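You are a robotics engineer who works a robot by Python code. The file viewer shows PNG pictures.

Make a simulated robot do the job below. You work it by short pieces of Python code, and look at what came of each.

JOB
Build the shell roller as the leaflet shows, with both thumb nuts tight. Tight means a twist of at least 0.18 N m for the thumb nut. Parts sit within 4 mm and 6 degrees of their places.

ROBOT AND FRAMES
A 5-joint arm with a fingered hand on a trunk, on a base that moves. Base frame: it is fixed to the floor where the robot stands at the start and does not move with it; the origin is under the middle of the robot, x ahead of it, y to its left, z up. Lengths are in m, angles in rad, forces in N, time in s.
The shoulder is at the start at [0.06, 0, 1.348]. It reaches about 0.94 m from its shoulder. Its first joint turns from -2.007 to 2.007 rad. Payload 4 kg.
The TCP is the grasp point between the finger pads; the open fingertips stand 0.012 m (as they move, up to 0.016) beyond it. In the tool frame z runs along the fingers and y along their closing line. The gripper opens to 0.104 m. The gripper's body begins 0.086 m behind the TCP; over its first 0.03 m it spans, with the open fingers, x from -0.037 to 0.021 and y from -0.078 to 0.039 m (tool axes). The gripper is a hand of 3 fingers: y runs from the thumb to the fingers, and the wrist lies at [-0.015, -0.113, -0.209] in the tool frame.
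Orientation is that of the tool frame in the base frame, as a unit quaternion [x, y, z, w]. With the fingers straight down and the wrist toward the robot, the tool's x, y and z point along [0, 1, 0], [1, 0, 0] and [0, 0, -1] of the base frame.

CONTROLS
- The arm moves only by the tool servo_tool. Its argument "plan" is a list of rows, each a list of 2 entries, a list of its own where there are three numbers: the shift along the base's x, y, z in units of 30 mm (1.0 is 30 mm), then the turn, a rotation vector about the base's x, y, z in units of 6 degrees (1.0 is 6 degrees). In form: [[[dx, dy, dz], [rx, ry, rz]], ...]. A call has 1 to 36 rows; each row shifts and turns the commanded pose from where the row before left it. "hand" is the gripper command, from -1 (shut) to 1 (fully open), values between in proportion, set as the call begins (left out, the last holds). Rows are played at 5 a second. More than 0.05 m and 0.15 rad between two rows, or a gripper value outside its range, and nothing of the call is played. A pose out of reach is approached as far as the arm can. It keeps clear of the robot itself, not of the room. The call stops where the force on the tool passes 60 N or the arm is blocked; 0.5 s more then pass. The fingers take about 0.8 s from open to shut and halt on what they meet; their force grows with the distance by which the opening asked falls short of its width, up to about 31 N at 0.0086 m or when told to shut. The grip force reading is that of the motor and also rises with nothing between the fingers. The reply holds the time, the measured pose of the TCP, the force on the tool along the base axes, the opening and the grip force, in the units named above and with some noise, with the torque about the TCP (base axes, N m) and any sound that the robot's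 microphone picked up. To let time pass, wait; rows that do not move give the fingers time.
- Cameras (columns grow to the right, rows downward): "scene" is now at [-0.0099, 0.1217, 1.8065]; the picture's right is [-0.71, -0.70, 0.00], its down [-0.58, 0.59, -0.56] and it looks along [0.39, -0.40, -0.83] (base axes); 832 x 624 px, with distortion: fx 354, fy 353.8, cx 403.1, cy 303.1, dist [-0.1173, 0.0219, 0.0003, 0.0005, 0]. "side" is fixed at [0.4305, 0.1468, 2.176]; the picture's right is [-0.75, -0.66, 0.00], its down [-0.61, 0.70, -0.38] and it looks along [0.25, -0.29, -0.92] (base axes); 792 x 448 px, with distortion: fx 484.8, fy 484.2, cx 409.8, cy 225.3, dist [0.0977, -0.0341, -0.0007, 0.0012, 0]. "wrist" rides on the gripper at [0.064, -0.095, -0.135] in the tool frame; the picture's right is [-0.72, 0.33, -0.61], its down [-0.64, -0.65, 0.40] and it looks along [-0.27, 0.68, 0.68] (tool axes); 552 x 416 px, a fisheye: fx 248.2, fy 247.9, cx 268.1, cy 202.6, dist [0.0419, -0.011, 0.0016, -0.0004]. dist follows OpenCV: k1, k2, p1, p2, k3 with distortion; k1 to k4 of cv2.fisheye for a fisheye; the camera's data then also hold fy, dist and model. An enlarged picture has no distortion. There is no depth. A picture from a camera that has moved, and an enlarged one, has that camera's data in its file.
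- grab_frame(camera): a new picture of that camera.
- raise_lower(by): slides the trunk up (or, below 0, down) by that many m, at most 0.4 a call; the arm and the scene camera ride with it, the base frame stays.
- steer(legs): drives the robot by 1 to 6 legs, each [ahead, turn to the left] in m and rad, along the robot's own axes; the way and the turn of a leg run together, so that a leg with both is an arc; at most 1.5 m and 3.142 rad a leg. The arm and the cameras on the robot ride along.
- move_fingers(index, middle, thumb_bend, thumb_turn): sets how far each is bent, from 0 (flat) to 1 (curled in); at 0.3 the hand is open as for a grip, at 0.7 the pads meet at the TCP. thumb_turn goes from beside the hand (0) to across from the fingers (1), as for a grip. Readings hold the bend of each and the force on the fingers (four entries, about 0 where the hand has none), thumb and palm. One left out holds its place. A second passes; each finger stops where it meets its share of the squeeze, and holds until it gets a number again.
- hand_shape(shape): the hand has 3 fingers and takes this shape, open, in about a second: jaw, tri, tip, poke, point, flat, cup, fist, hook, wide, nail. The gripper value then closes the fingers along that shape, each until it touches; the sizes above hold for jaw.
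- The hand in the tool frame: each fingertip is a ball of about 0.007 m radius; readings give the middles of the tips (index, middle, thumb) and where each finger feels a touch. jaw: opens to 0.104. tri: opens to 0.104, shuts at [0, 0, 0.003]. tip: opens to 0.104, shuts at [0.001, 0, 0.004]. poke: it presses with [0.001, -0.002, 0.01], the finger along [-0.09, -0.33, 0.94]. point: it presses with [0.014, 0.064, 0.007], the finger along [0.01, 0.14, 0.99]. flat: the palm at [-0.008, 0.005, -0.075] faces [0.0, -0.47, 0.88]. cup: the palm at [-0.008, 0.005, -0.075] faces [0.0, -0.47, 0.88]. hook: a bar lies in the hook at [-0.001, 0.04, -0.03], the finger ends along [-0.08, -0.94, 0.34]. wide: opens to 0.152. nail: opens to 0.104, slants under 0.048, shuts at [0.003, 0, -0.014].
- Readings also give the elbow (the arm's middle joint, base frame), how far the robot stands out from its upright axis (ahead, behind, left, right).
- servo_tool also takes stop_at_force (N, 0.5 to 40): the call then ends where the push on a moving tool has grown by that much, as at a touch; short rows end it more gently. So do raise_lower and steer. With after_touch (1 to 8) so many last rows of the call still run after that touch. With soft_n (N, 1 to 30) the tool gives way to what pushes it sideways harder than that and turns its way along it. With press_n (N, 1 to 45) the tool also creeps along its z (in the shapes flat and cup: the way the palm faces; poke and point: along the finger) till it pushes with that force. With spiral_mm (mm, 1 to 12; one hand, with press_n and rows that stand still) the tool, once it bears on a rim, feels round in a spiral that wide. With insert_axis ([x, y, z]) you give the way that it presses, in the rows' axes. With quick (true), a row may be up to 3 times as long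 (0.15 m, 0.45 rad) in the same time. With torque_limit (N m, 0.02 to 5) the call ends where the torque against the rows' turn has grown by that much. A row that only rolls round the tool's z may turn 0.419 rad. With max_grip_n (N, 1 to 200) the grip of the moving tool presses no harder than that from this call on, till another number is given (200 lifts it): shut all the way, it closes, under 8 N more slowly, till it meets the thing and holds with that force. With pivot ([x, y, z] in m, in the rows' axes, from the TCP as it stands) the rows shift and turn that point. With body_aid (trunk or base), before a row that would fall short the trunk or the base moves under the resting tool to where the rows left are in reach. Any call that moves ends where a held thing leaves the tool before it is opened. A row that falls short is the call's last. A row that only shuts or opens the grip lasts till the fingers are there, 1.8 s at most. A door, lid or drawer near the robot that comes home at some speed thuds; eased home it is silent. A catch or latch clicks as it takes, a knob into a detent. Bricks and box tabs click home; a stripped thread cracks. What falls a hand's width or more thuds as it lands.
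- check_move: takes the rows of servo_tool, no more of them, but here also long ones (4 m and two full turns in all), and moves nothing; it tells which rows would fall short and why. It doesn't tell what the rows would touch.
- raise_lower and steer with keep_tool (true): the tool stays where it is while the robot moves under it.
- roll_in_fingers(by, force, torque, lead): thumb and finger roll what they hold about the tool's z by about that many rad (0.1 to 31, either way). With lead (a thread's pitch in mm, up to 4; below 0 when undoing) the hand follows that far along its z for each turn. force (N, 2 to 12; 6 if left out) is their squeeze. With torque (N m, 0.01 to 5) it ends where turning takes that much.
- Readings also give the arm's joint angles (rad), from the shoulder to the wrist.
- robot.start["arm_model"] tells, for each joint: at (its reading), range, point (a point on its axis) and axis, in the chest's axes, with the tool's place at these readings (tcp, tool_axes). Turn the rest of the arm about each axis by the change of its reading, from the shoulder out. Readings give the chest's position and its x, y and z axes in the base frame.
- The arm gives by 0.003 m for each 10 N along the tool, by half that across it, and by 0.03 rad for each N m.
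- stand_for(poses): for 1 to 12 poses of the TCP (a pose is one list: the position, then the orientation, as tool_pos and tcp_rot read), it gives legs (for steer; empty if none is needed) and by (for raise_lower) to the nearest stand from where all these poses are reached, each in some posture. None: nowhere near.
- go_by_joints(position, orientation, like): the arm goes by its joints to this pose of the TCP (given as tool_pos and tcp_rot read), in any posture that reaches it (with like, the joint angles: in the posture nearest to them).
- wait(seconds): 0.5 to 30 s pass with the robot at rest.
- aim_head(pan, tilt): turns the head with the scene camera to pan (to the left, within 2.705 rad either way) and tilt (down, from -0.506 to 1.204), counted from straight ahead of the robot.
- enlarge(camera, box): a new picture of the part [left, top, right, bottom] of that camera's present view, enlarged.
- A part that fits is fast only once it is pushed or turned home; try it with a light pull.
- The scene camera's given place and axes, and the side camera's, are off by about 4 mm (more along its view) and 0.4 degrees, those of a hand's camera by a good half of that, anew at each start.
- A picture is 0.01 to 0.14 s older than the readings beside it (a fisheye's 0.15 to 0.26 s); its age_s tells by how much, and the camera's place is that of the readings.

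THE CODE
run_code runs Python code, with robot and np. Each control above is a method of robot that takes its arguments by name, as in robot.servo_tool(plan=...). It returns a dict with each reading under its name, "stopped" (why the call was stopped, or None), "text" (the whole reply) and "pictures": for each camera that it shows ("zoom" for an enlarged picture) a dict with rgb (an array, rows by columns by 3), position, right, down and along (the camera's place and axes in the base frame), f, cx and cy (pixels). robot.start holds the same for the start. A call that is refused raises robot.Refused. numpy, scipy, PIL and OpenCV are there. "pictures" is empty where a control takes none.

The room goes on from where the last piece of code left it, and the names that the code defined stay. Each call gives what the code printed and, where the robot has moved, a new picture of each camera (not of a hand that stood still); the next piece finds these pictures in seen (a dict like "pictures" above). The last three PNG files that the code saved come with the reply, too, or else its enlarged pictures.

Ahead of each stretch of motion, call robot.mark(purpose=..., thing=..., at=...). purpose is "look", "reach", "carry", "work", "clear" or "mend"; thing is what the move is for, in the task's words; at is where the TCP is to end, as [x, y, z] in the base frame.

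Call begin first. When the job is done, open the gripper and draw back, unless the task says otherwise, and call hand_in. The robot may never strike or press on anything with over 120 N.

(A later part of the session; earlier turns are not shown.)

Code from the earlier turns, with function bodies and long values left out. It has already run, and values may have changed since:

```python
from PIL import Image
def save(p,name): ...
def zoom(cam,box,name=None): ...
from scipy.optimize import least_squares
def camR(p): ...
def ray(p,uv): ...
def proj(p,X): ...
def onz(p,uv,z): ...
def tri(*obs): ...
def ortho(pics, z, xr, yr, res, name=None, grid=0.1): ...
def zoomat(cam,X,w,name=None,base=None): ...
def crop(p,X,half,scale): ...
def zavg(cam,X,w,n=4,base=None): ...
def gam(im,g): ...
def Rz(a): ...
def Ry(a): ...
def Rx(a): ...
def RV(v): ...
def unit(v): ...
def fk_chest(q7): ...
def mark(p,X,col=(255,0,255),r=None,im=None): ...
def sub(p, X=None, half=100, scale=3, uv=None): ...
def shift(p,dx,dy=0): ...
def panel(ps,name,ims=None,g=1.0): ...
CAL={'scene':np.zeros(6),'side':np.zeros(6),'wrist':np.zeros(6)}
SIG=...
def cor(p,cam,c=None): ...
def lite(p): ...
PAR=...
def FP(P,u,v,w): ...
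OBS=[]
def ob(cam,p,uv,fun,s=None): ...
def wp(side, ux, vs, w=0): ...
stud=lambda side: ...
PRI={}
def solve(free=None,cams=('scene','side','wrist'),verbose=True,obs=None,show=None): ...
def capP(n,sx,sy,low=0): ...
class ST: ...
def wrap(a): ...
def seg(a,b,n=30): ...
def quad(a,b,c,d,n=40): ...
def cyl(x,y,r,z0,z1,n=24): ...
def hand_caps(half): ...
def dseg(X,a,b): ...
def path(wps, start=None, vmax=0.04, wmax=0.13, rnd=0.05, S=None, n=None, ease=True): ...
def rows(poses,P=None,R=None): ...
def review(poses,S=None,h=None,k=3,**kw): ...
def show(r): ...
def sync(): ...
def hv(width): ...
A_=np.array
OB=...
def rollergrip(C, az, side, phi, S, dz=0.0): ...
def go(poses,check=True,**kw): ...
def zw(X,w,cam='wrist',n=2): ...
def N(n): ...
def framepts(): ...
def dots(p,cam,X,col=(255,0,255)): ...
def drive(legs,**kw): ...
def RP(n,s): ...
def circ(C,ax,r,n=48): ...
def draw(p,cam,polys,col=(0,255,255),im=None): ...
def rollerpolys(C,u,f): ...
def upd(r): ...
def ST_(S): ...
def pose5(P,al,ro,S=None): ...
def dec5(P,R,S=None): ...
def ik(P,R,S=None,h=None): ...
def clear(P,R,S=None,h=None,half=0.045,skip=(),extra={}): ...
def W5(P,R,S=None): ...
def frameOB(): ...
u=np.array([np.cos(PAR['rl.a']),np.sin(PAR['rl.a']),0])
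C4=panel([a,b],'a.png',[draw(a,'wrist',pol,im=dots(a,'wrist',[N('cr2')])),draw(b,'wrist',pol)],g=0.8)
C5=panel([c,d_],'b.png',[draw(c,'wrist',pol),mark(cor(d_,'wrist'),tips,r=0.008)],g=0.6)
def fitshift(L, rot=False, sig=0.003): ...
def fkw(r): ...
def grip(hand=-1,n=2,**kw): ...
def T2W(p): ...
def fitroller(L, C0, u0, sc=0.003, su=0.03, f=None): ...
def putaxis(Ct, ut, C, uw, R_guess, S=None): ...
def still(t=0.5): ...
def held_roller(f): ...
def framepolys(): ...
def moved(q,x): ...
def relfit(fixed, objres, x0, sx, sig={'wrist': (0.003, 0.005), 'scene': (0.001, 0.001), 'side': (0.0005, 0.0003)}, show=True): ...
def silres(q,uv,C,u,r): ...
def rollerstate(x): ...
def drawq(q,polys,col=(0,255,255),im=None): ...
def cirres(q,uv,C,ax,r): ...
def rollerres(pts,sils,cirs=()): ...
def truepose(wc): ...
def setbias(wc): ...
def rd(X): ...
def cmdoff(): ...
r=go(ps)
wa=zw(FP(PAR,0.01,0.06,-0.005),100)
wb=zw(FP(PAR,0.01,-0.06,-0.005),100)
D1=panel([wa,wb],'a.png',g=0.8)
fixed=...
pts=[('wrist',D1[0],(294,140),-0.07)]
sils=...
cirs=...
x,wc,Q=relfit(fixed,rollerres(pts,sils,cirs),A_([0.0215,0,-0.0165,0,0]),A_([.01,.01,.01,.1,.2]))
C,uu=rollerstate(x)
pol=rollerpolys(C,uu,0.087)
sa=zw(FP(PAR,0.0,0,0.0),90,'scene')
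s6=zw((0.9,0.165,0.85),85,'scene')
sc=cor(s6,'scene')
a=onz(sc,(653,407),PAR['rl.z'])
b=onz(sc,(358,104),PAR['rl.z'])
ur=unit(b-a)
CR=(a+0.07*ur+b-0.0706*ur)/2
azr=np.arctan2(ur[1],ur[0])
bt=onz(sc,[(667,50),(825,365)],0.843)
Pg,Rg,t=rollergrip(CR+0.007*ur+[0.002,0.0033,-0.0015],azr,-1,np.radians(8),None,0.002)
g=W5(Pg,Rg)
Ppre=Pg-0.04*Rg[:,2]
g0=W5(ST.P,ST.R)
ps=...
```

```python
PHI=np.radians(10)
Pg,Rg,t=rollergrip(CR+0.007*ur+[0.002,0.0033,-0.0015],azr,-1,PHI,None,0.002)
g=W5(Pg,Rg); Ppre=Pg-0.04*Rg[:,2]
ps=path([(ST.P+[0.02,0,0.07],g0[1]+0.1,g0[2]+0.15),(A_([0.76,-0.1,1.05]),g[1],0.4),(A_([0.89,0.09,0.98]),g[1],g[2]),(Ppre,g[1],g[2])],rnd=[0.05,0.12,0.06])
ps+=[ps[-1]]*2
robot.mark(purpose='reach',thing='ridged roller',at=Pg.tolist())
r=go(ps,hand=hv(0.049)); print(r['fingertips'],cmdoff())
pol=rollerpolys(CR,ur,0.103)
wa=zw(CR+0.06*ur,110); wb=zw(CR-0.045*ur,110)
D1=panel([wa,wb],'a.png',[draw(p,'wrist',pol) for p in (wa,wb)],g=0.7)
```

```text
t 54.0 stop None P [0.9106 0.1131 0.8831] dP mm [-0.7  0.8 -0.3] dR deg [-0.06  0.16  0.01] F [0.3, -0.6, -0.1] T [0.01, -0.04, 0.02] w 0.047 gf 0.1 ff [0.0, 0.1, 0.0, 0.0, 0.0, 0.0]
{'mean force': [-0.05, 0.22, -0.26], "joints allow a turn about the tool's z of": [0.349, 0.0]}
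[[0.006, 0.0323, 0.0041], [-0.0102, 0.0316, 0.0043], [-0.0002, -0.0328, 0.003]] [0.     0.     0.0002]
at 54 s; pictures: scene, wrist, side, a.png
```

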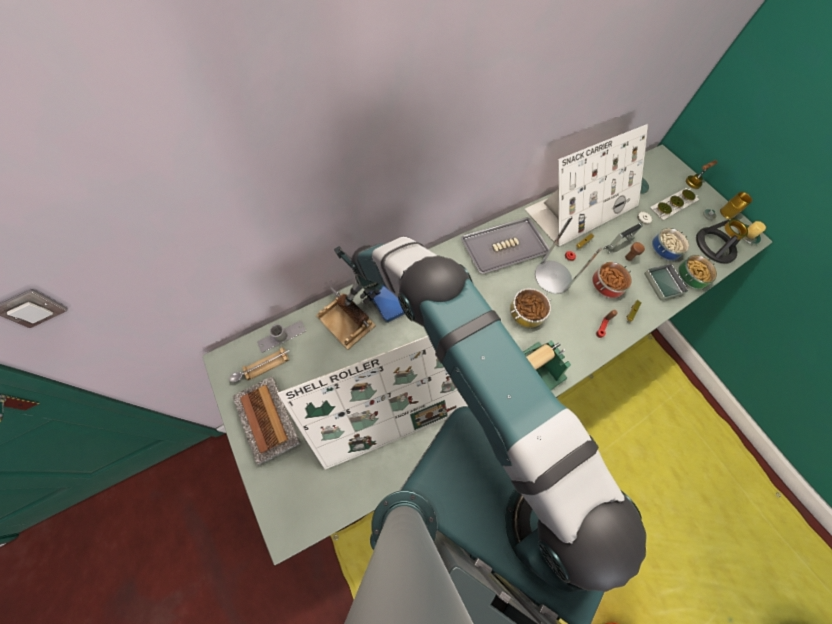

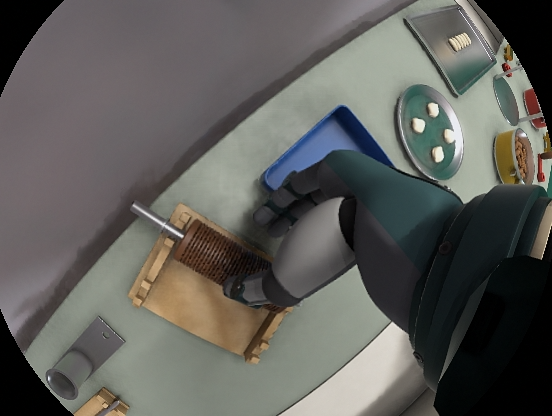

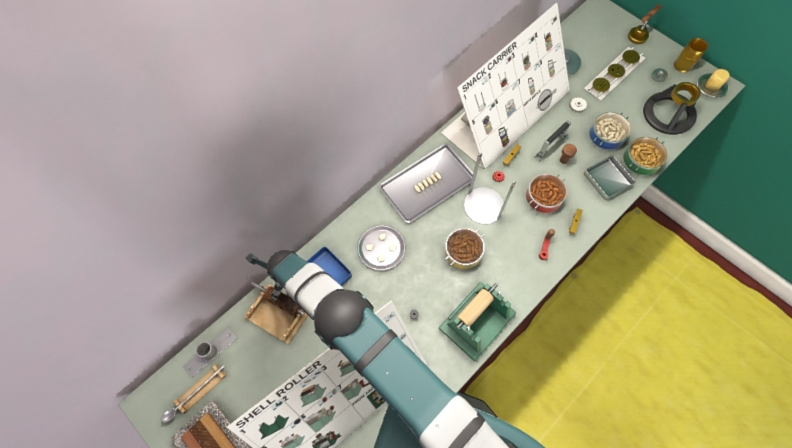

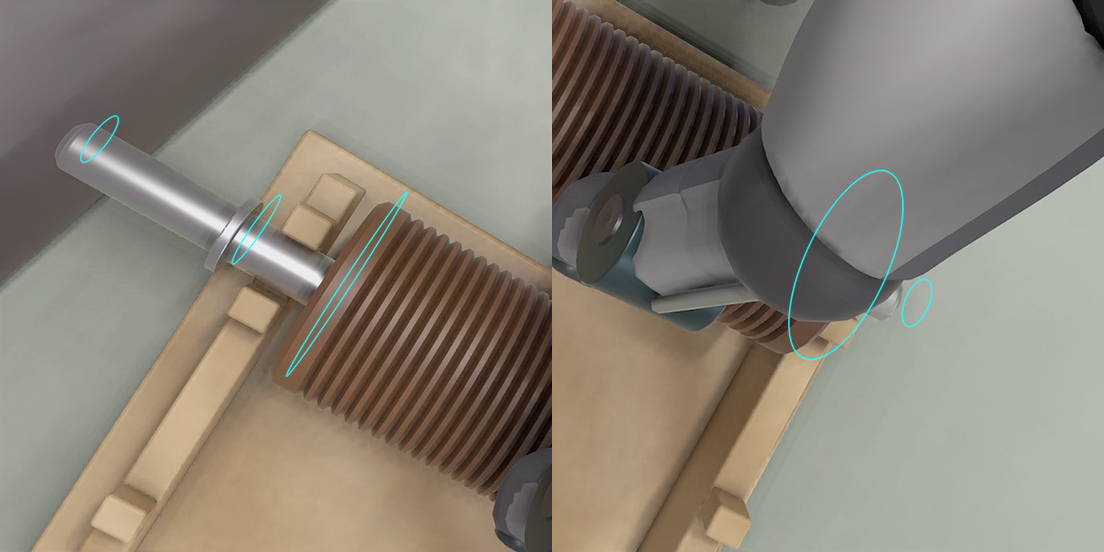

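```python
# last frame view
for (c,p,uv,X),f in zip(fixed,[stud(1),wp(1,'+Xo',1),wp(1,'+Xo',-1),wp(1,'-Xb',-1),stud(-1),wp(-1,'-Xo',1),wp(-1,'-Xo',-1),'ck']): ob(c,p,uv,f,3)
ob('wrist',C4[0],(298,190),RP('rr',-0.07),4); ob('wrist',C4[1],(817,196),RP('rp',-0.07),4); ob('wrist',C4[0],(180,202),'cr2',4); ob('wrist',C5[0],(299,211),RP('rr','rl.k'),4)
PAR.update({'r2.x':CR[0],'r2.y':CR[1],'r2.a':azr})
def R2(s): return lambda P:np.array([P['r2.x'],P['r2.y'],P['rl.z']])+(P[s] if isinstance(s,str) else s)*np.array([np.cos(P['r2.a']),np.sin(P['r2.a']),0])
ob('scene',s6,(653,407),R2(-0.07),2); ob('scene',s6,(358,104),R2('rl.k'),2)
ob('wrist',D1[0],(232,235),R2('rl.k'),3); ob('wrist',D1[0],(70,143),R2('rl.f2'),4); ob('wrist',D1[1],(889,303),R2(-0.07),5)
wh=zw(N('hph2')+[0.003,0.05,0.01],130); wn=zw(N('cr1'),100)
E1=panel([wh,wn],'a.png',[dots(p,'wrist',[N(k) for k in('hph1','hph2','hpt','hpc1','hpc2','cr1')]) for p in (wh,wn)],g=0.8)
solve(show=['fx','fy','fz','fa','Ys','r2','rl','hph1','hph2','hpt','cr1','ck','nut1'])
```

```text
rms 1.29 worst [(136, 'wrist', [291.0, 306.0], np.float64(5.3)), (132, 'wrist', [396.0, 113.0], np.float64(4.7)), (133, 'wrist', [439.0, 153.0], np.float64(4.6)), (134, 'wrist', [131.0, 386.0], np.float64(4.2))]
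fx=0.4636(0.2) fy=-0.1810(0.2) fz=0.9321(0.4) fa=-0.0363(0.7) Ys=0.0608(0.1) ck.x=0.4356(0.4) ck.y=-0.4568(0.6) ck.z=0.8356(0.8) nut1.x=0.6052(1.0) nut1.y=-0.0787(0.7) nut1.z=0.8379(1.5) rl.z=0.8493(0.9) rl.a=0.1836(2.4) rl.k=0.0712(0.4) rl.f1=0.0877(0.9) rl.f2=0.1051(0.8) cr1.x=0.9599(0.9) cr1.y=0.2348(0.4) cr1.z=0.8238(1.4) hph2.x=0.9528(0.9) hph2.y=0.2909(0.4) hph2.z=0.8226(1.5) hph1.x=0.9621(0.8) hph1.y=0.4122(0.4) hph1.z=0.8226(1.5) hpt.x=0.9575(0.8) hpt.y=0.3516(0.4) hpt.z=0.8690(1.8) r2.x=0.9052(0.5) r2.y=0.1360(0.4) r2.a=0.1853(5.0)
scene [-1.4223  0.5615  1.0096 -4.0543  1.0007 -1.1052]
side [ 4.1967  2.4516 -0.8372 -2.2012  0.7022  4.8224]
wrist [ 2.1093 -0.4587 -5.8141  2.2888  2.8011 -4.2164]
at 54 s; pictures: a.png
```

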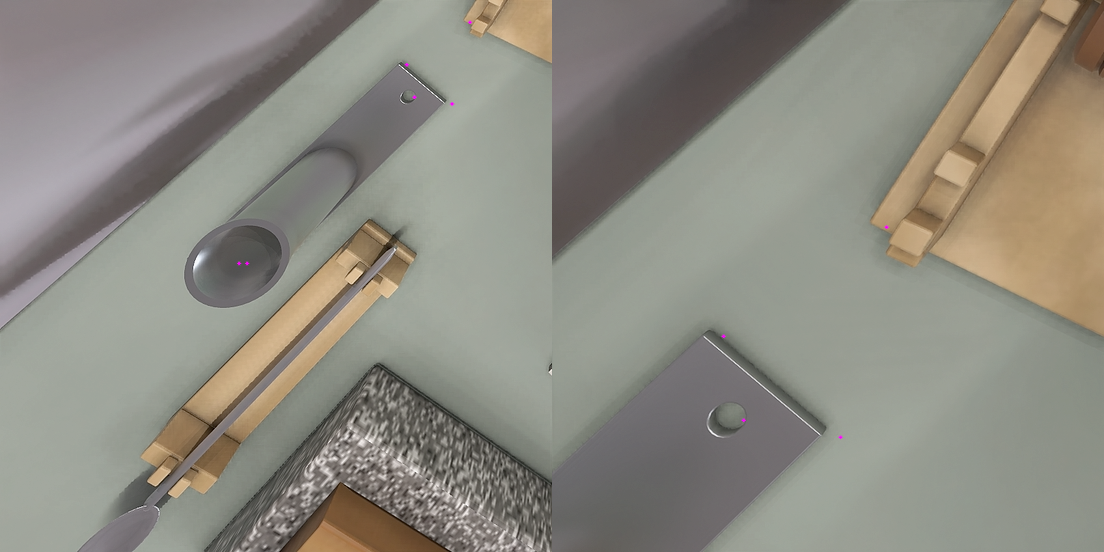

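```python
ob('wrist',E1[1],(727,419),'hph2',3); ob('wrist',E1[1],(705,335),'hpc2',3); ob('wrist',E1[1],(821,434),'hpc1',3); ob('wrist',E1[0],(237,263),'hpt',2)
GRP={}
GS={'wrist':np.array([.0012]*3+[.002]*3),'scene':np.array([.0006]*3+[.0006]*3)}
def gkey(cam,p): return (cam,)+tuple(np.round(p['position'],3))
def solve(free=None,cams=('scene','side','wrist'),show=None,obs=None):
    obs=OBS if obs is None else obs
    keys=list(PAR) if free is None else [k for k in PAR if any(k==f or k.startswith(f+'.') for f in free)]
    G=sorted({gkey(c,p) for c,p,_,_,_ in obs if c!='side'})
    for g_ in G: GRP.setdefault(g_,np.zeros(6))
    nk=len(keys); nc=6*len(cams)
    x0=np.r_[[PAR[k] for k in keys],np.concatenate([CAL[c] for c in cams]) if cams else [],np.concatenate([GRP[g_] for g_ in G])]; xi=x0.copy()
    pk=[(c,p['position'].tobytes(),p['along'].tobytes()) for c,p,_,_,_ in obs]; U={}
    for k,(c,p,_,_,_) in zip(pk,obs): U.setdefault(k,(c,p['position'],camR(p),G.index(gkey(c,p)) if c!='side' else -1))
    UI={k:i for i,k in enumerate(U)}; idx=np.array([UI[k] for k in pk])
    F=np.array([[p['f'],p.get('fy',p['f'])] for _,p,_,_,_ in obs]); CC=np.array([[p['cx'],p['cy']] for _,p,_,_,_ in obs]); UV=np.array([o[2] for o in obs]); SS=np.array([o[4] for o in obs])
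    memo={}
    def res(x):
        P=dict(PAR); P.update(zip(keys,x)); C=dict(CAL)
        for i,c in enumerate(cams): C[c]=x[nk+6*i:nk+6*i+6]
        kb=x[:nk].tobytes()
        if kb not in memo:
            if len(memo)>400: memo.clear()
            memo[kb]=np.array([o[3](P) for o in obs])
        X=memo[kb]; pos=[];Rs=[]
        for c,p0,R,gi in U.values():
            p1=p0+C[c][:3]@R; R1=RV(C[c][3:]).T@R
            if gi>=0:
                e=x[nk+nc+6*gi:nk+nc+6*gi+6]; p1=p1+e[:3]; R1=R1@RV(e[3:]).T
            pos.append(p1);Rs.append(R1)
        c=np.einsum('nij,nj->ni',np.array(Rs)[idx],X-np.array(pos)[idx])
        r=[((c[:,:2]/c[:,2:]*F+CC-UV)/SS[:,None]).ravel()]+[C[c]/SIG[c] for c in cams]+[(x[:nk]-xi[:nk])/1.0,[f(P) for f in PRI.values()]]
        r+=[x[nk+nc+6*i:nk+nc+6*i+6]/GS[g_[0]] for i,g_ in enumerate(G)]
        return np.concatenate(r)
    s=least_squares(res,x0,x_scale=0.001,loss='soft_l1',f_scale=2,max_nfev=25)
    PAR.update(zip(keys,s.x))
    for i,c in enumerate(cams): CAL[c]=s.x[nk+6*i:nk+6*i+6]
    for i,g_ in enumerate(G): GRP[g_]=s.x[nk+nc+6*i:nk+nc+6*i+6]
    sd=np.sqrt(np.diag(np.linalg.pinv(s.jac.T@s.jac))); e=np.linalg.norm(s.fun[:2*len(obs)].reshape(-1,2),axis=1)
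    print('rms',np.sqrt((e**2).mean()).round(2),'worst',[(int(i),obs[i][0],obs[i][2].tolist(),float(e[i].round(1))) for i in np.argsort(-e)[:3]])
    print(' '.join('%s=%.4f(%.1f)'%(k,PAR[k],1000*d) for k,d in zip(keys,sd) if d<0.5 and (show is None or any(k==f or k.startswith(f+'.') for f in show))))
    for c in cams: print(c,(CAL[c]*1000).round(1))
    for g_ in G[-12:]:
        if g_[0]=='wrist': print('  ',np.array(g_[1:]),(GRP[g_]*1000).round(1))
solve(show=['fx','fy','fz','fa','Ys','r2','rl','hph1','hph2','hpt','cr1','ck','nut1'])
print('now',(GRP[gkey('wrist',wa)]*1000).round(1))
```

```text
rms 0.88 worst [(143, 'scene', [633.0, 502.0], 3.1), (9, 'scene', [410.0, 497.0], 3.0), (5, 'scene', [199.0, 283.0], 2.3)]
fx=0.4640(0.7) fy=-0.1819(0.9) fz=0.9299(1.5) fa=-0.0364(1.5) Ys=0.0610(0.1) ck.x=0.4356(1.0) ck.y=-0.4578(1.3) ck.z=0.8345(1.8) nut1.x=0.6069(1.1) nut1.y=-0.0789(1.0) nut1.z=0.8339(2.0) rl.z=0.8495(1.9) rl.a=0.1843(2.7) rl.k=0.0709(0.5) rl.f1=0.0874(1.0) rl.f2=0.1039(0.8) cr1.x=0.9608(1.3) cr1.y=0.2348(1.0) cr1.z=0.8229(2.1) hph2.x=0.9537(1.1) hph2.y=0.2910(1.0) hph2.z=0.8213(1.9) hph1.x=0.9631(1.2) hph1.y=0.4127(1.1) hph1.z=0.8213(2.0) hpt.x=0.9584(1.1) hpt.y=0.3519(1.0) hpt.z=0.8683(1.9) r2.x=0.9048(0.9) r2.y=0.1353(0.9) r2.a=0.1803(4.8)
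scene [-0.3  1.5  0.8 -3.2  0.1 -1. ]
side [ 3.4  1.9 -1.7 -2.2  1.1  4.6]
wrist [ 2.1 -0.9 -4.9  1.   3.3 -4.6]
   [ 0.23  -0.196  1.098] [ 0.5 -0.  -0.5  0.9 -0.2 -0.2]
   [ 0.233 -0.279  1.314] [-0.  -0.4 -0.2 -1.1  0.3  0.6]
   [ 0.448 -0.065  1.078] [-0.6  0.5  0.5 -0.5  0.2  0.7]
   [ 0.53  -0.049  1.311] [ 1.8  1.1  0.3  1.6 -1.3  1. ]
   [0.778 0.195 1.038] [ 0.6 -0.6  0.5 -0.2 -0.3 -0.6]
   [0.951 0.109 1.055] [-1.2 -0.9 -0.2 -0.8  0.8  0.2]
now [-1.2 -0.9 -0.2 -0.8  0.8  0.2]
at 54 s; pictures: none, as the robot has not moved
```

```python
ZT=0.817; FR=Rz(PAR['fa']); UF=FR@A_([0,-1.,0]); frameOB()
setbias(GRP[gkey('wrist',wa)]); sync()
CR=R2(0)(PAR); azr=PAR['r2.a']; ur=A_([np.cos(azr),np.sin(azr),0])
Pg,Rg,t=rollergrip(rd(CR+0.007*ur),azr,-1,PHI,None,0.0025); Pg=Pg-0.002*Rg[:,1]; g=W5(Pg,Rg); print(Pg,t,Pg-ST.P)
ps=path([(Pg-0.025*Rg[:,2],g[1],g[2]),g],vmax=0.005,rnd=0.01,ease=False); ps+=[ps[-1]]*2
r=go(ps,stop_at_force=3)
print('roller in tool',ST.R.T@(rd(CR+0.007*ur)-ST.P))
w8=zw(ST.P,150); e=zw(ST.P,50,'scene')
panel([w8,e],'a.png',g=0.7);
```

```text
[0.915  0.1379 0.8532] 35.8115896632972 [ 0.0044  0.0248 -0.0299]
t 56.0 stop stopped in row 8: the force on the tool changed by as much as was asked; the commanded pose now lies on the row's line, as far along as the tool got P [0.9139 0.1312 0.8627] dP mm [-1.1 -6.7  9.5] dR deg [-0.08  0.1  -0.29] F [0.1, 0.6, 0.2] T [0.01, 0.02, 0.01] w 0.0469 gf 0.1 ff [0.0, 0.1, 0.0, 0.0, 0.0, 0.0]
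{"joints allow a turn about the tool's z of": [0.349, 0.0], 'stopped in row 8': "the force on the tool changed by as much as was asked; the commanded pose now lies on the row's line, as far along as the tool got"}
roller in tool [-0.0022  0.0023  0.0142]
at 56 s; pictures: scene, wrist, side, a.png
```

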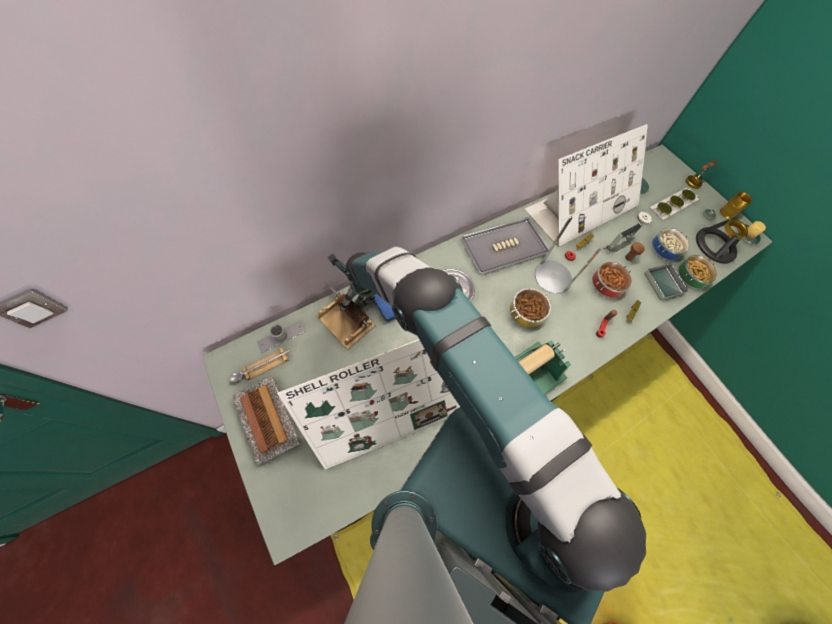

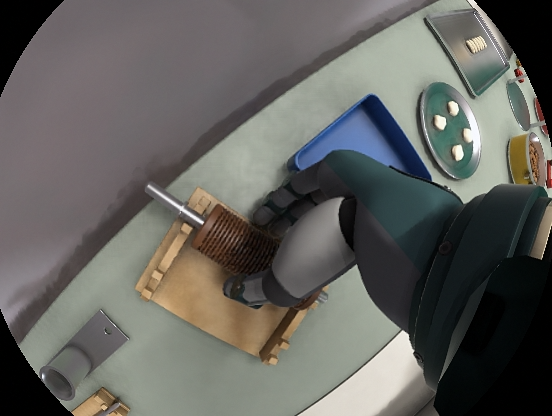

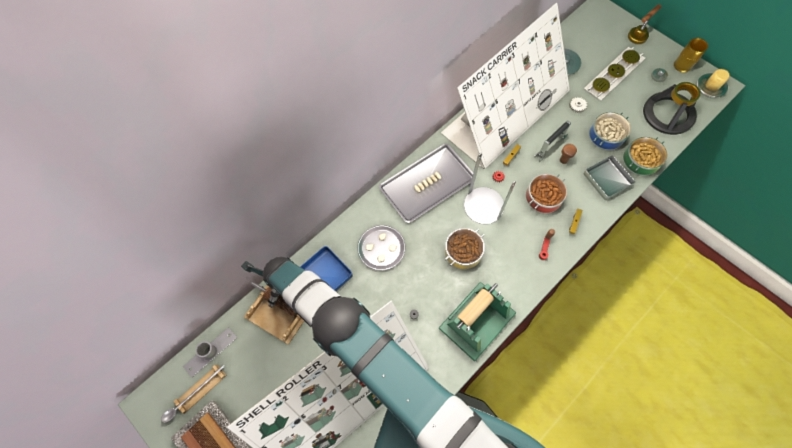

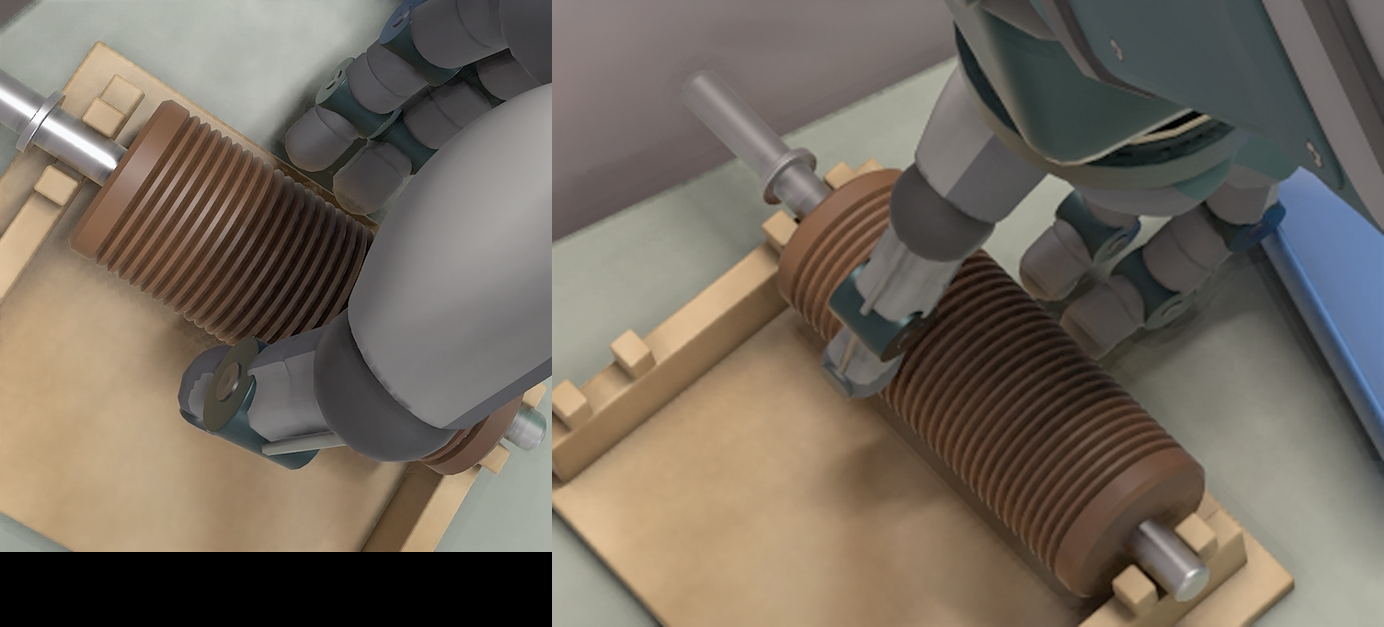

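```python
e2=zw(ST.P+[0,-0.045,-0.005],45,'scene',n=4); w2_=zw(ST.P+ST.R@[0,0.045,-0.02],90); d2_=zw((0.88,0.02,0.84),90,'side')
E2=panel([w2_,e2],'a.png',g=0.6); save(d2_,'b.png')
```

```text
at 56 s; pictures: a.png, b.png
```

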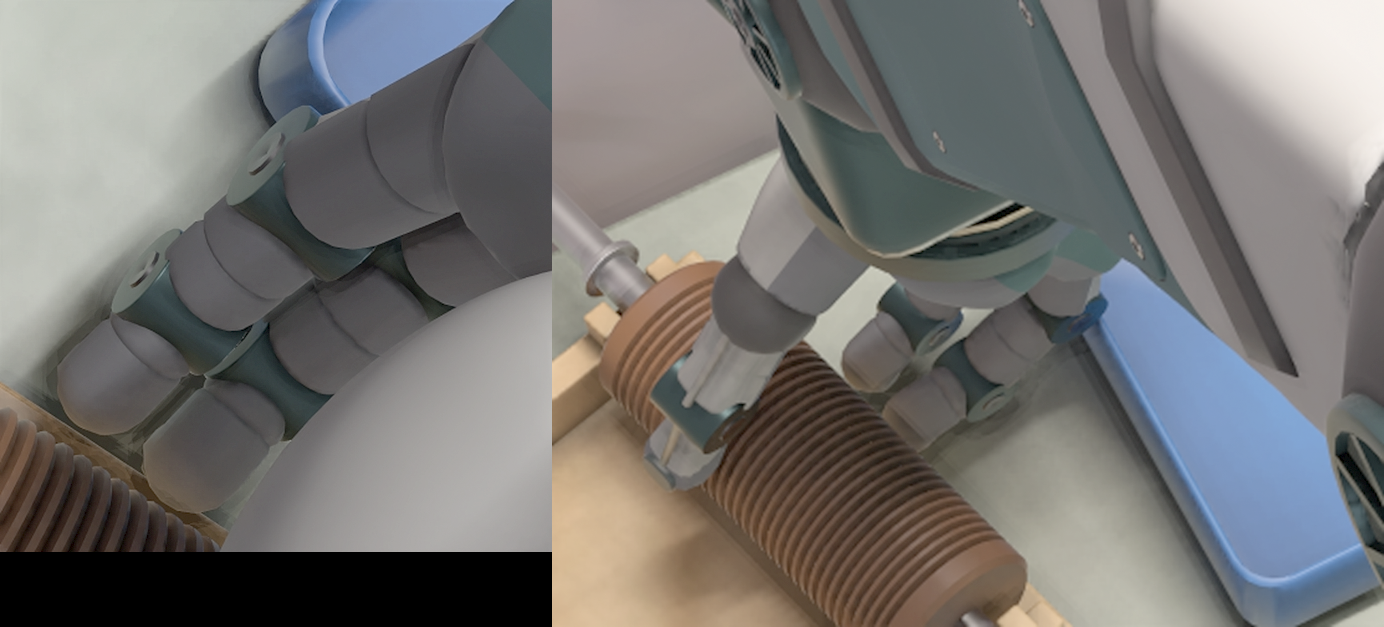

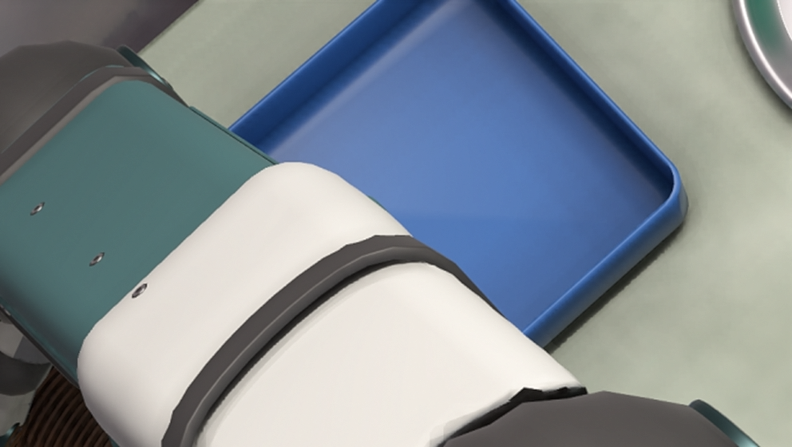

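```python
Pt,Rt=setbias(GRP[gkey('wrist',wa)])
qw=moved(cor(E2[0],'wrist'),GRP[gkey('wrist',wa)]); qs=cor(E2[1],'scene')
for nm,a,b in (('PIP',(265,157),(1083,320)),('DIP',(143,272),(992,403))):
    s=least_squares(lambda x:np.r_[proj(qw,Pt+Rt@[x[0],x[2],x[3]])-a,proj(qs,Pt+Rt@[x[1],x[2],x[3]])-b],[0.018,-0.024,0.05,-0.03],x_scale=0.001)
    print(nm,s.x,'world mid',Pt+Rt@[x_:=s.x[1]+0.009,s.x[2],s.x[3]])
for z in (0.837,0.842,0.847):
    print(z,onz(qs,[(1100,330),(1240,570)],z).ravel(),onz(qw,[(312,50),(335,100)],z).ravel())
print('foot',onz(qs,[(1085,355),(1225,590)],ZT).ravel(),onz(qw,[(258,70),(275,120)],ZT).ravel())
print('tips',np.array(ST.r['fingertips'])@Rt.T+Pt,'roller',CR)
```

```text
PIP [-0.0147  0.0105  0.1288  0.03  ] world mid [0.952  0.0465 0.766 ]
DIP [ 0.0194 -0.0274  0.0208 -0.0282] world mid [0.8954 0.0954 0.8704]
0.837 [0.9042 0.0586 0.837  0.8348 0.0636 0.837 ] [0.933  0.0504 0.837  0.9255 0.0531 0.837 ]
0.842 [0.9018 0.0596 0.842  0.8328 0.0646 0.842 ] [0.9335 0.0523 0.842  0.9261 0.0549 0.842 ]
0.847 [0.8995 0.0607 0.847  0.8308 0.0656 0.847 ] [0.9339 0.0541 0.847  0.9268 0.0568 0.847 ]
foot [0.9099 0.0609 0.817  0.8404 0.0652 0.817 ] [0.9352 0.0516 0.817  0.9277 0.0553 0.817 ]
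tips [[0.9233 0.1072 0.8412]
 [0.9072 0.1067 0.8392]
 [0.908  0.1582 0.8792]] roller [0.9048 0.1353 0.8495]
at 56 s; pictures: none, as the robot has not moved
```

```python
sync(); g=W5(ST.P,ST.R); l=A_([-ur[1],ur[0],0]); P0=ST.P.copy()
robot.mark(purpose='reach',thing='ridged roller',at=(P0+0.0155*l+[0,0,-0.009]).tolist())
Pa=P0+0.0135*l; Pb=P0+0.016*l+[0,0,-0.009]
_,Ra,_=rollergrip(rd(CR+0.007*ur+0.009*l),azr,-1,PHI,None,0.0025); ga=W5(Pb,Ra)
ps=path([(Pa,ga[1],ga[2]),(Pb,ga[1],ga[2])],vmax=0.004,rnd=0.003,ease=False); ps+=[ps[-1]]*2
r=go(ps,stop_at_force=7); print(r['fingertips'])
w8=zw(ST.P,200); e=zw(ST.P,60,'scene')
E3=panel([w8,e],'a.png',g=0.7);
```

```text
t 58.1 stop None P [0.9118 0.1448 0.8546] dP mm [ 0.8 -2.1  0.9] dR deg [-0.09 -0.25  0.34] F [-0.7, -0.9, 3.6] T [-0.15, 0.02, 0.03] w 0.0484 gf 0.1 ff [0.0, 4.7, 0.0, 0.0, 0.0, 0.0]
{'mean force': [0.15, -1.46, 3.79], 'touch': [None, [-0.015, 0.0349, 0.007], None], "joints allow a turn about the tool's z of": [0.349, 0.0]}
[[0.006, 0.0323, 0.0041], [-0.0107, 0.0299, 0.003], [-0.0002, -0.0328, 0.003]]
at 58 s; pictures: scene, wrist, side, a.png
```

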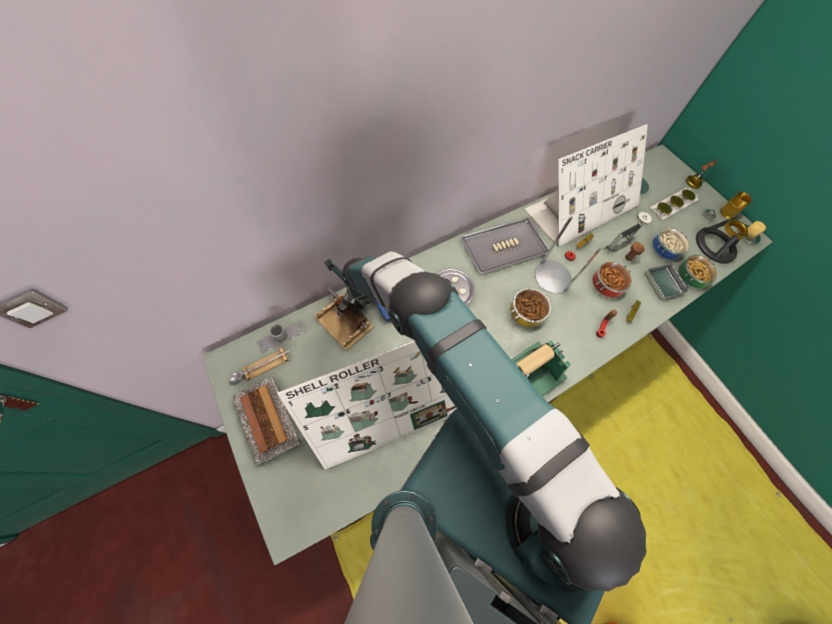

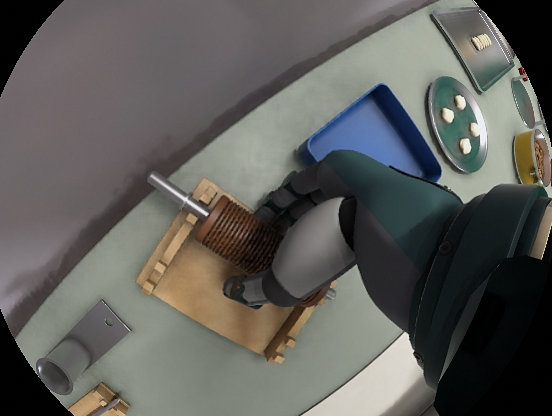

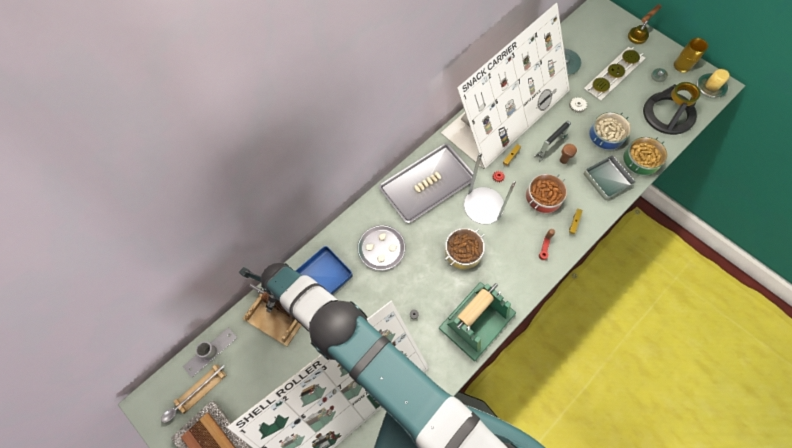

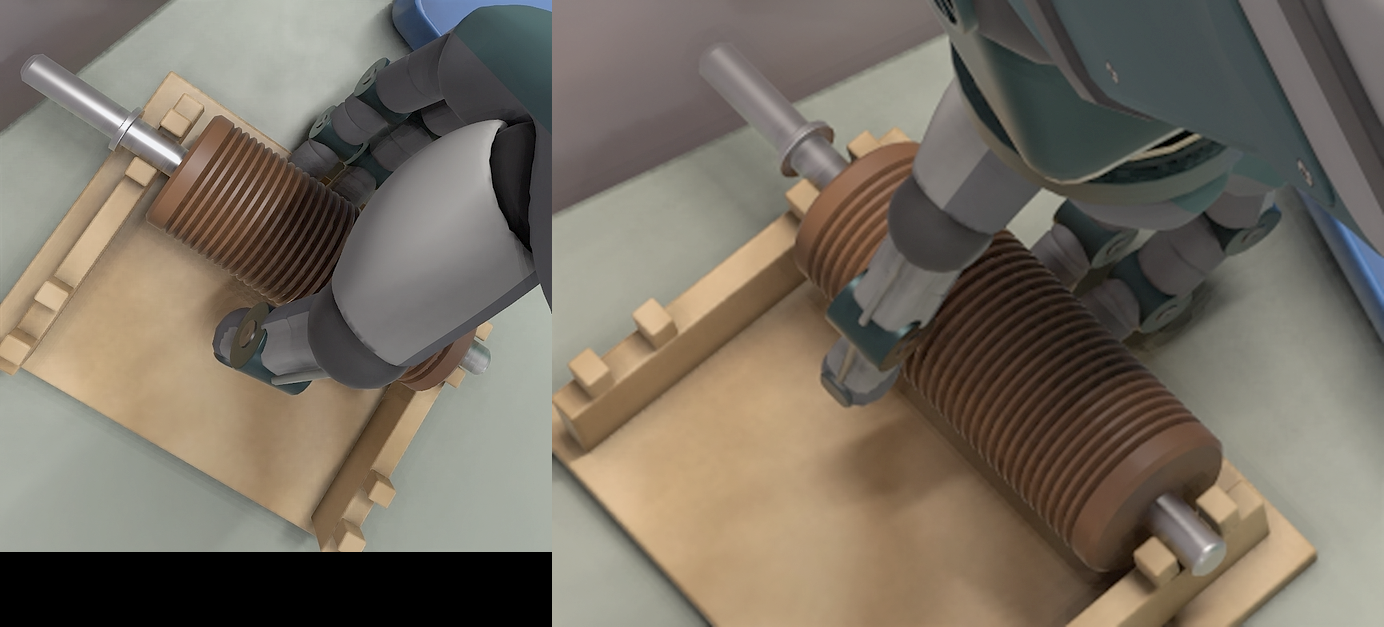

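```python
r=grip(max_grip_n=18)
w8=zw(ST.P,200); e=zw(ST.P,60,'scene')
E3=panel([w8,e],'a.png',g=0.7);
```

```text
t 59.9 stop None P [0.9107 0.1449 0.8531] dP mm [-0.3 -2.  -0.6] dR deg [ 0.   -0.17  0.49] F [0.3, -1.0, 0.9] T [0.0, -0.01, 0.01] w 0.0369 gf 12.3 ff [8.2, 3.8, 0.0, 0.0, 12.0, 0.1]
{'mean force': [0.15, -0.86, 2.59], 'touch': [[0.0066, 0.0238, 0.003], [-0.0112, 0.0235, 0.0029], [0.0001, -0.0163, 0.0029]], "joints allow a turn about the tool's z of": [0.349, 0.0]}
tips [[0.0062, 0.0267, 0.004], [-0.0109, 0.0274, 0.0022], [0.0002, -0.0224, 0.0026]] bend [0.55, 0.55, 0.58, 1.0]
at 60 s; pictures: scene, wrist, side, a.png
```

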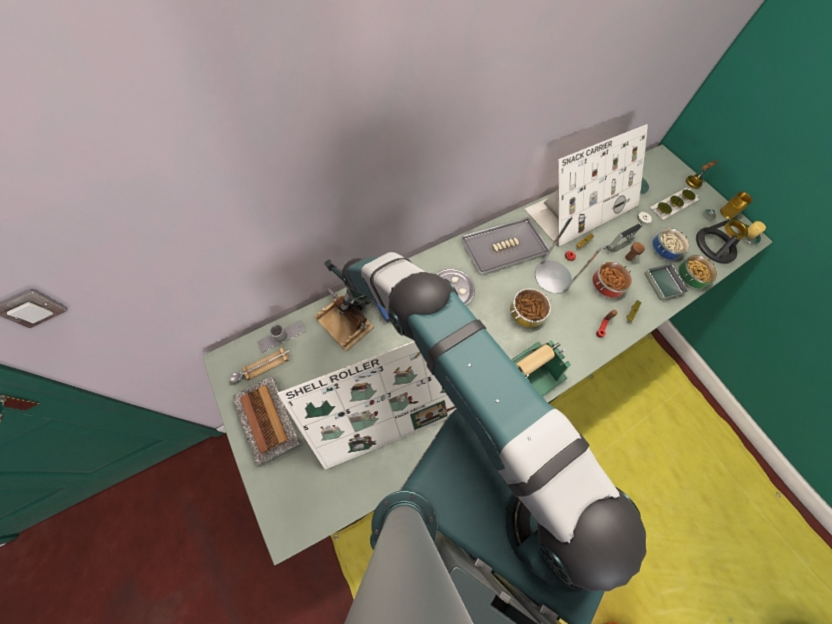

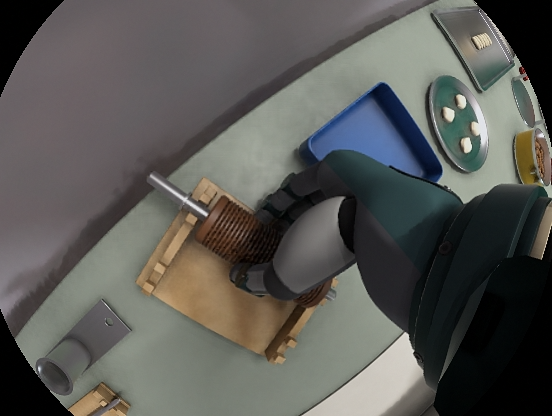

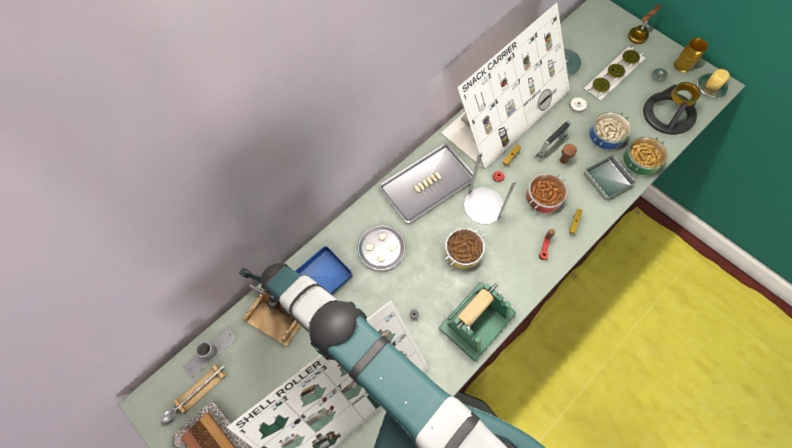

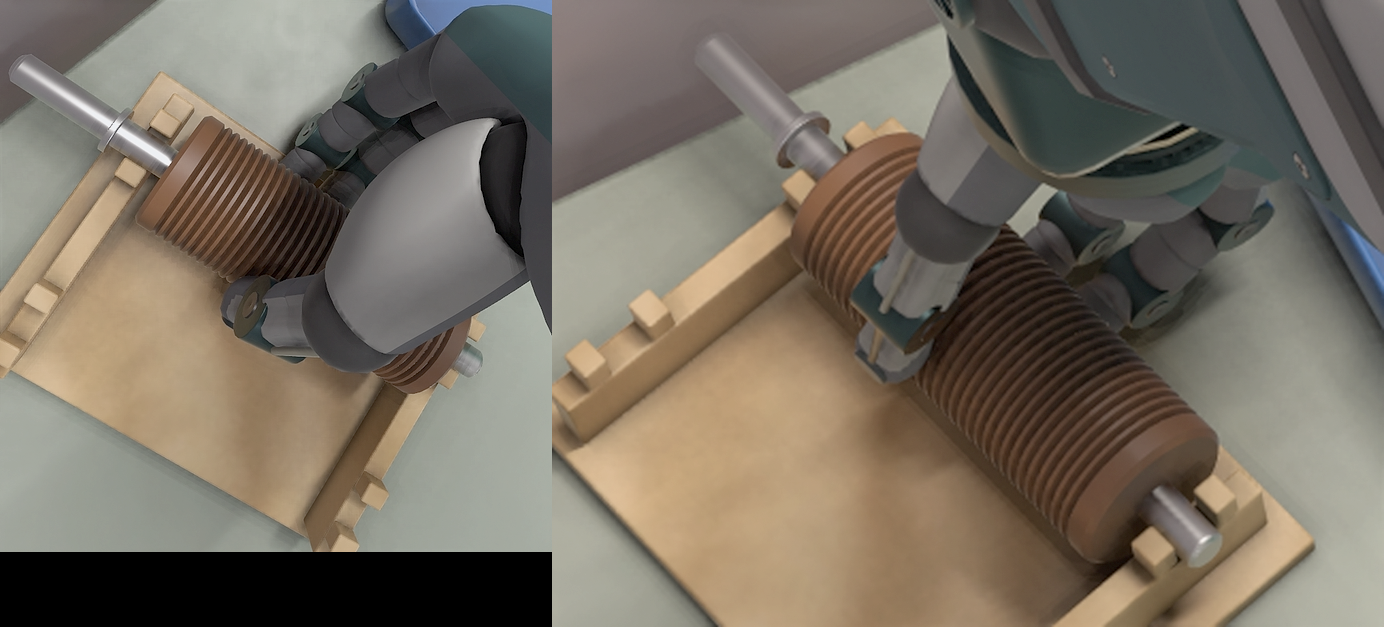

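```python
C,uu=fitroller([('wrist',E3[0],(473,361),-0.07),('wrist',E3[0],(116,128),0.0709),('wrist',E3[0],(19,68),0.104)],rd(CR+0.009*l),ur)
Ct=ST.R.T@(C-ST.P); ut=ST.R.T@uu; print(Ct,ut)
sync(); g=W5(ST.P,ST.R)
Ph,Rh=putaxis(Ct,ut,FP(PAR,-0.0215,-0.001,0.030),UF,Rz(np.radians(-103))@ST.R); gh=W5(Ph,Rh); print(gh,np.degrees(np.arcsin(-Rh[2,1])))
robot.mark(purpose='carry',thing='ridged roller',at=(Ph-[0,0,0.045]).tolist())
p1=path([(ST.P+[-0.001,0,0.02],g[1],g[2])],n=3,ease=False); p1=[(ST.P+(p1[-1][0]-ST.P)*f,p1[-1][1]) for f in (0.15,0.5,1.0)]
ps=p1+path([(A_([0.89,0.13,0.97]),g[1],g[2]),(A_([0.78,-0.1,1.04]),(g[1]+gh[1])/2,1.75),(Ph+[0.02,0,0.075],gh[1],gh[2]),gh],start=W5(*p1[-1]),rnd=[0.06,0.12,0.05],vmax=0.036)[1:]
ps+=[ps[-1]]*2
ex={'roller':(Ct-0.05*ut,Ct+0.05*ut,0.02),'shaft':(Ct-0.07*ut,Ct+0.104*ut,0.007)}
review(ps,half=0.025,extra=ex,k=5); print(np.abs(np.array(rows(ps))).max(0))
r=go(ps); print(r['fingertips'])
wa=zw(FP(PAR,-0.01,-0.075,0.015),130); wb=zw(FP(PAR,-0.005,0.055,0.015),100)
D1=panel([wa,wb],'a.png',g=0.7)
sa=zw(FP(PAR,0.0,0,0.0),90,'scene'); save(sa,'b.png')
```

```text
dx [-1.3 -3.7 -2.2 -9.5  4.3] res [ 0.  0. -1.  1. -0. -1.]
[-0.0085  0.0048  0.002 ] [0.9836 0.0035 0.1801]
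(array([ 0.4435, -0.1902,  0.9657]), np.float64(2.9743822670566313), np.float64(2.1673129593454004)) 41.37344312995036
28 rows; clear [(-0.0, 'wall', 'shaft', 0), (0.003, 'frame', 'roller', 24), (0.009, 'table', 'f2t', 0), (0.025, 'blue', 'f2', 0), (0.049, 'leaflet', 'shaft', 16)]
 q min [-1.19  0.57  1.01 -0.26  1.47  0.3 ] max [-0.08  1.46  2.46  0.51  2.17  0.64]
[[1.0744 0.9719 1.1909]
 [0.0467 0.055  1.1514]]
t 65.8 stop None P [ 0.4454 -0.1854  0.9683] dP mm [1.9 4.8 2.6] dR deg [ 0.1  -0.09 -0.4 ] F [-0.1, -0.2, -1.2] T [-0.02, 0.02, 0.03] w 0.0357 gf 17.7 ff [10.3, 6.6, 0.0, 0.0, 15.6, 0.0]
{'mean force': [-0.12, -0.23, -2.08], 'touch': [[0.006, 0.0235, 0.0043], [-0.0107, 0.0231, 0.0034], [-0.0004, -0.0157, 0.0028]], "joints allow a turn about the tool's z of": [0.0, 0.0]}
[[0.0062, 0.0267, 0.004], [-0.0109, 0.0274, 0.0022], [0.001, -0.0209, 0.0034]]
at 66 s; pictures: scene, wrist, side, a.png, b.png
```

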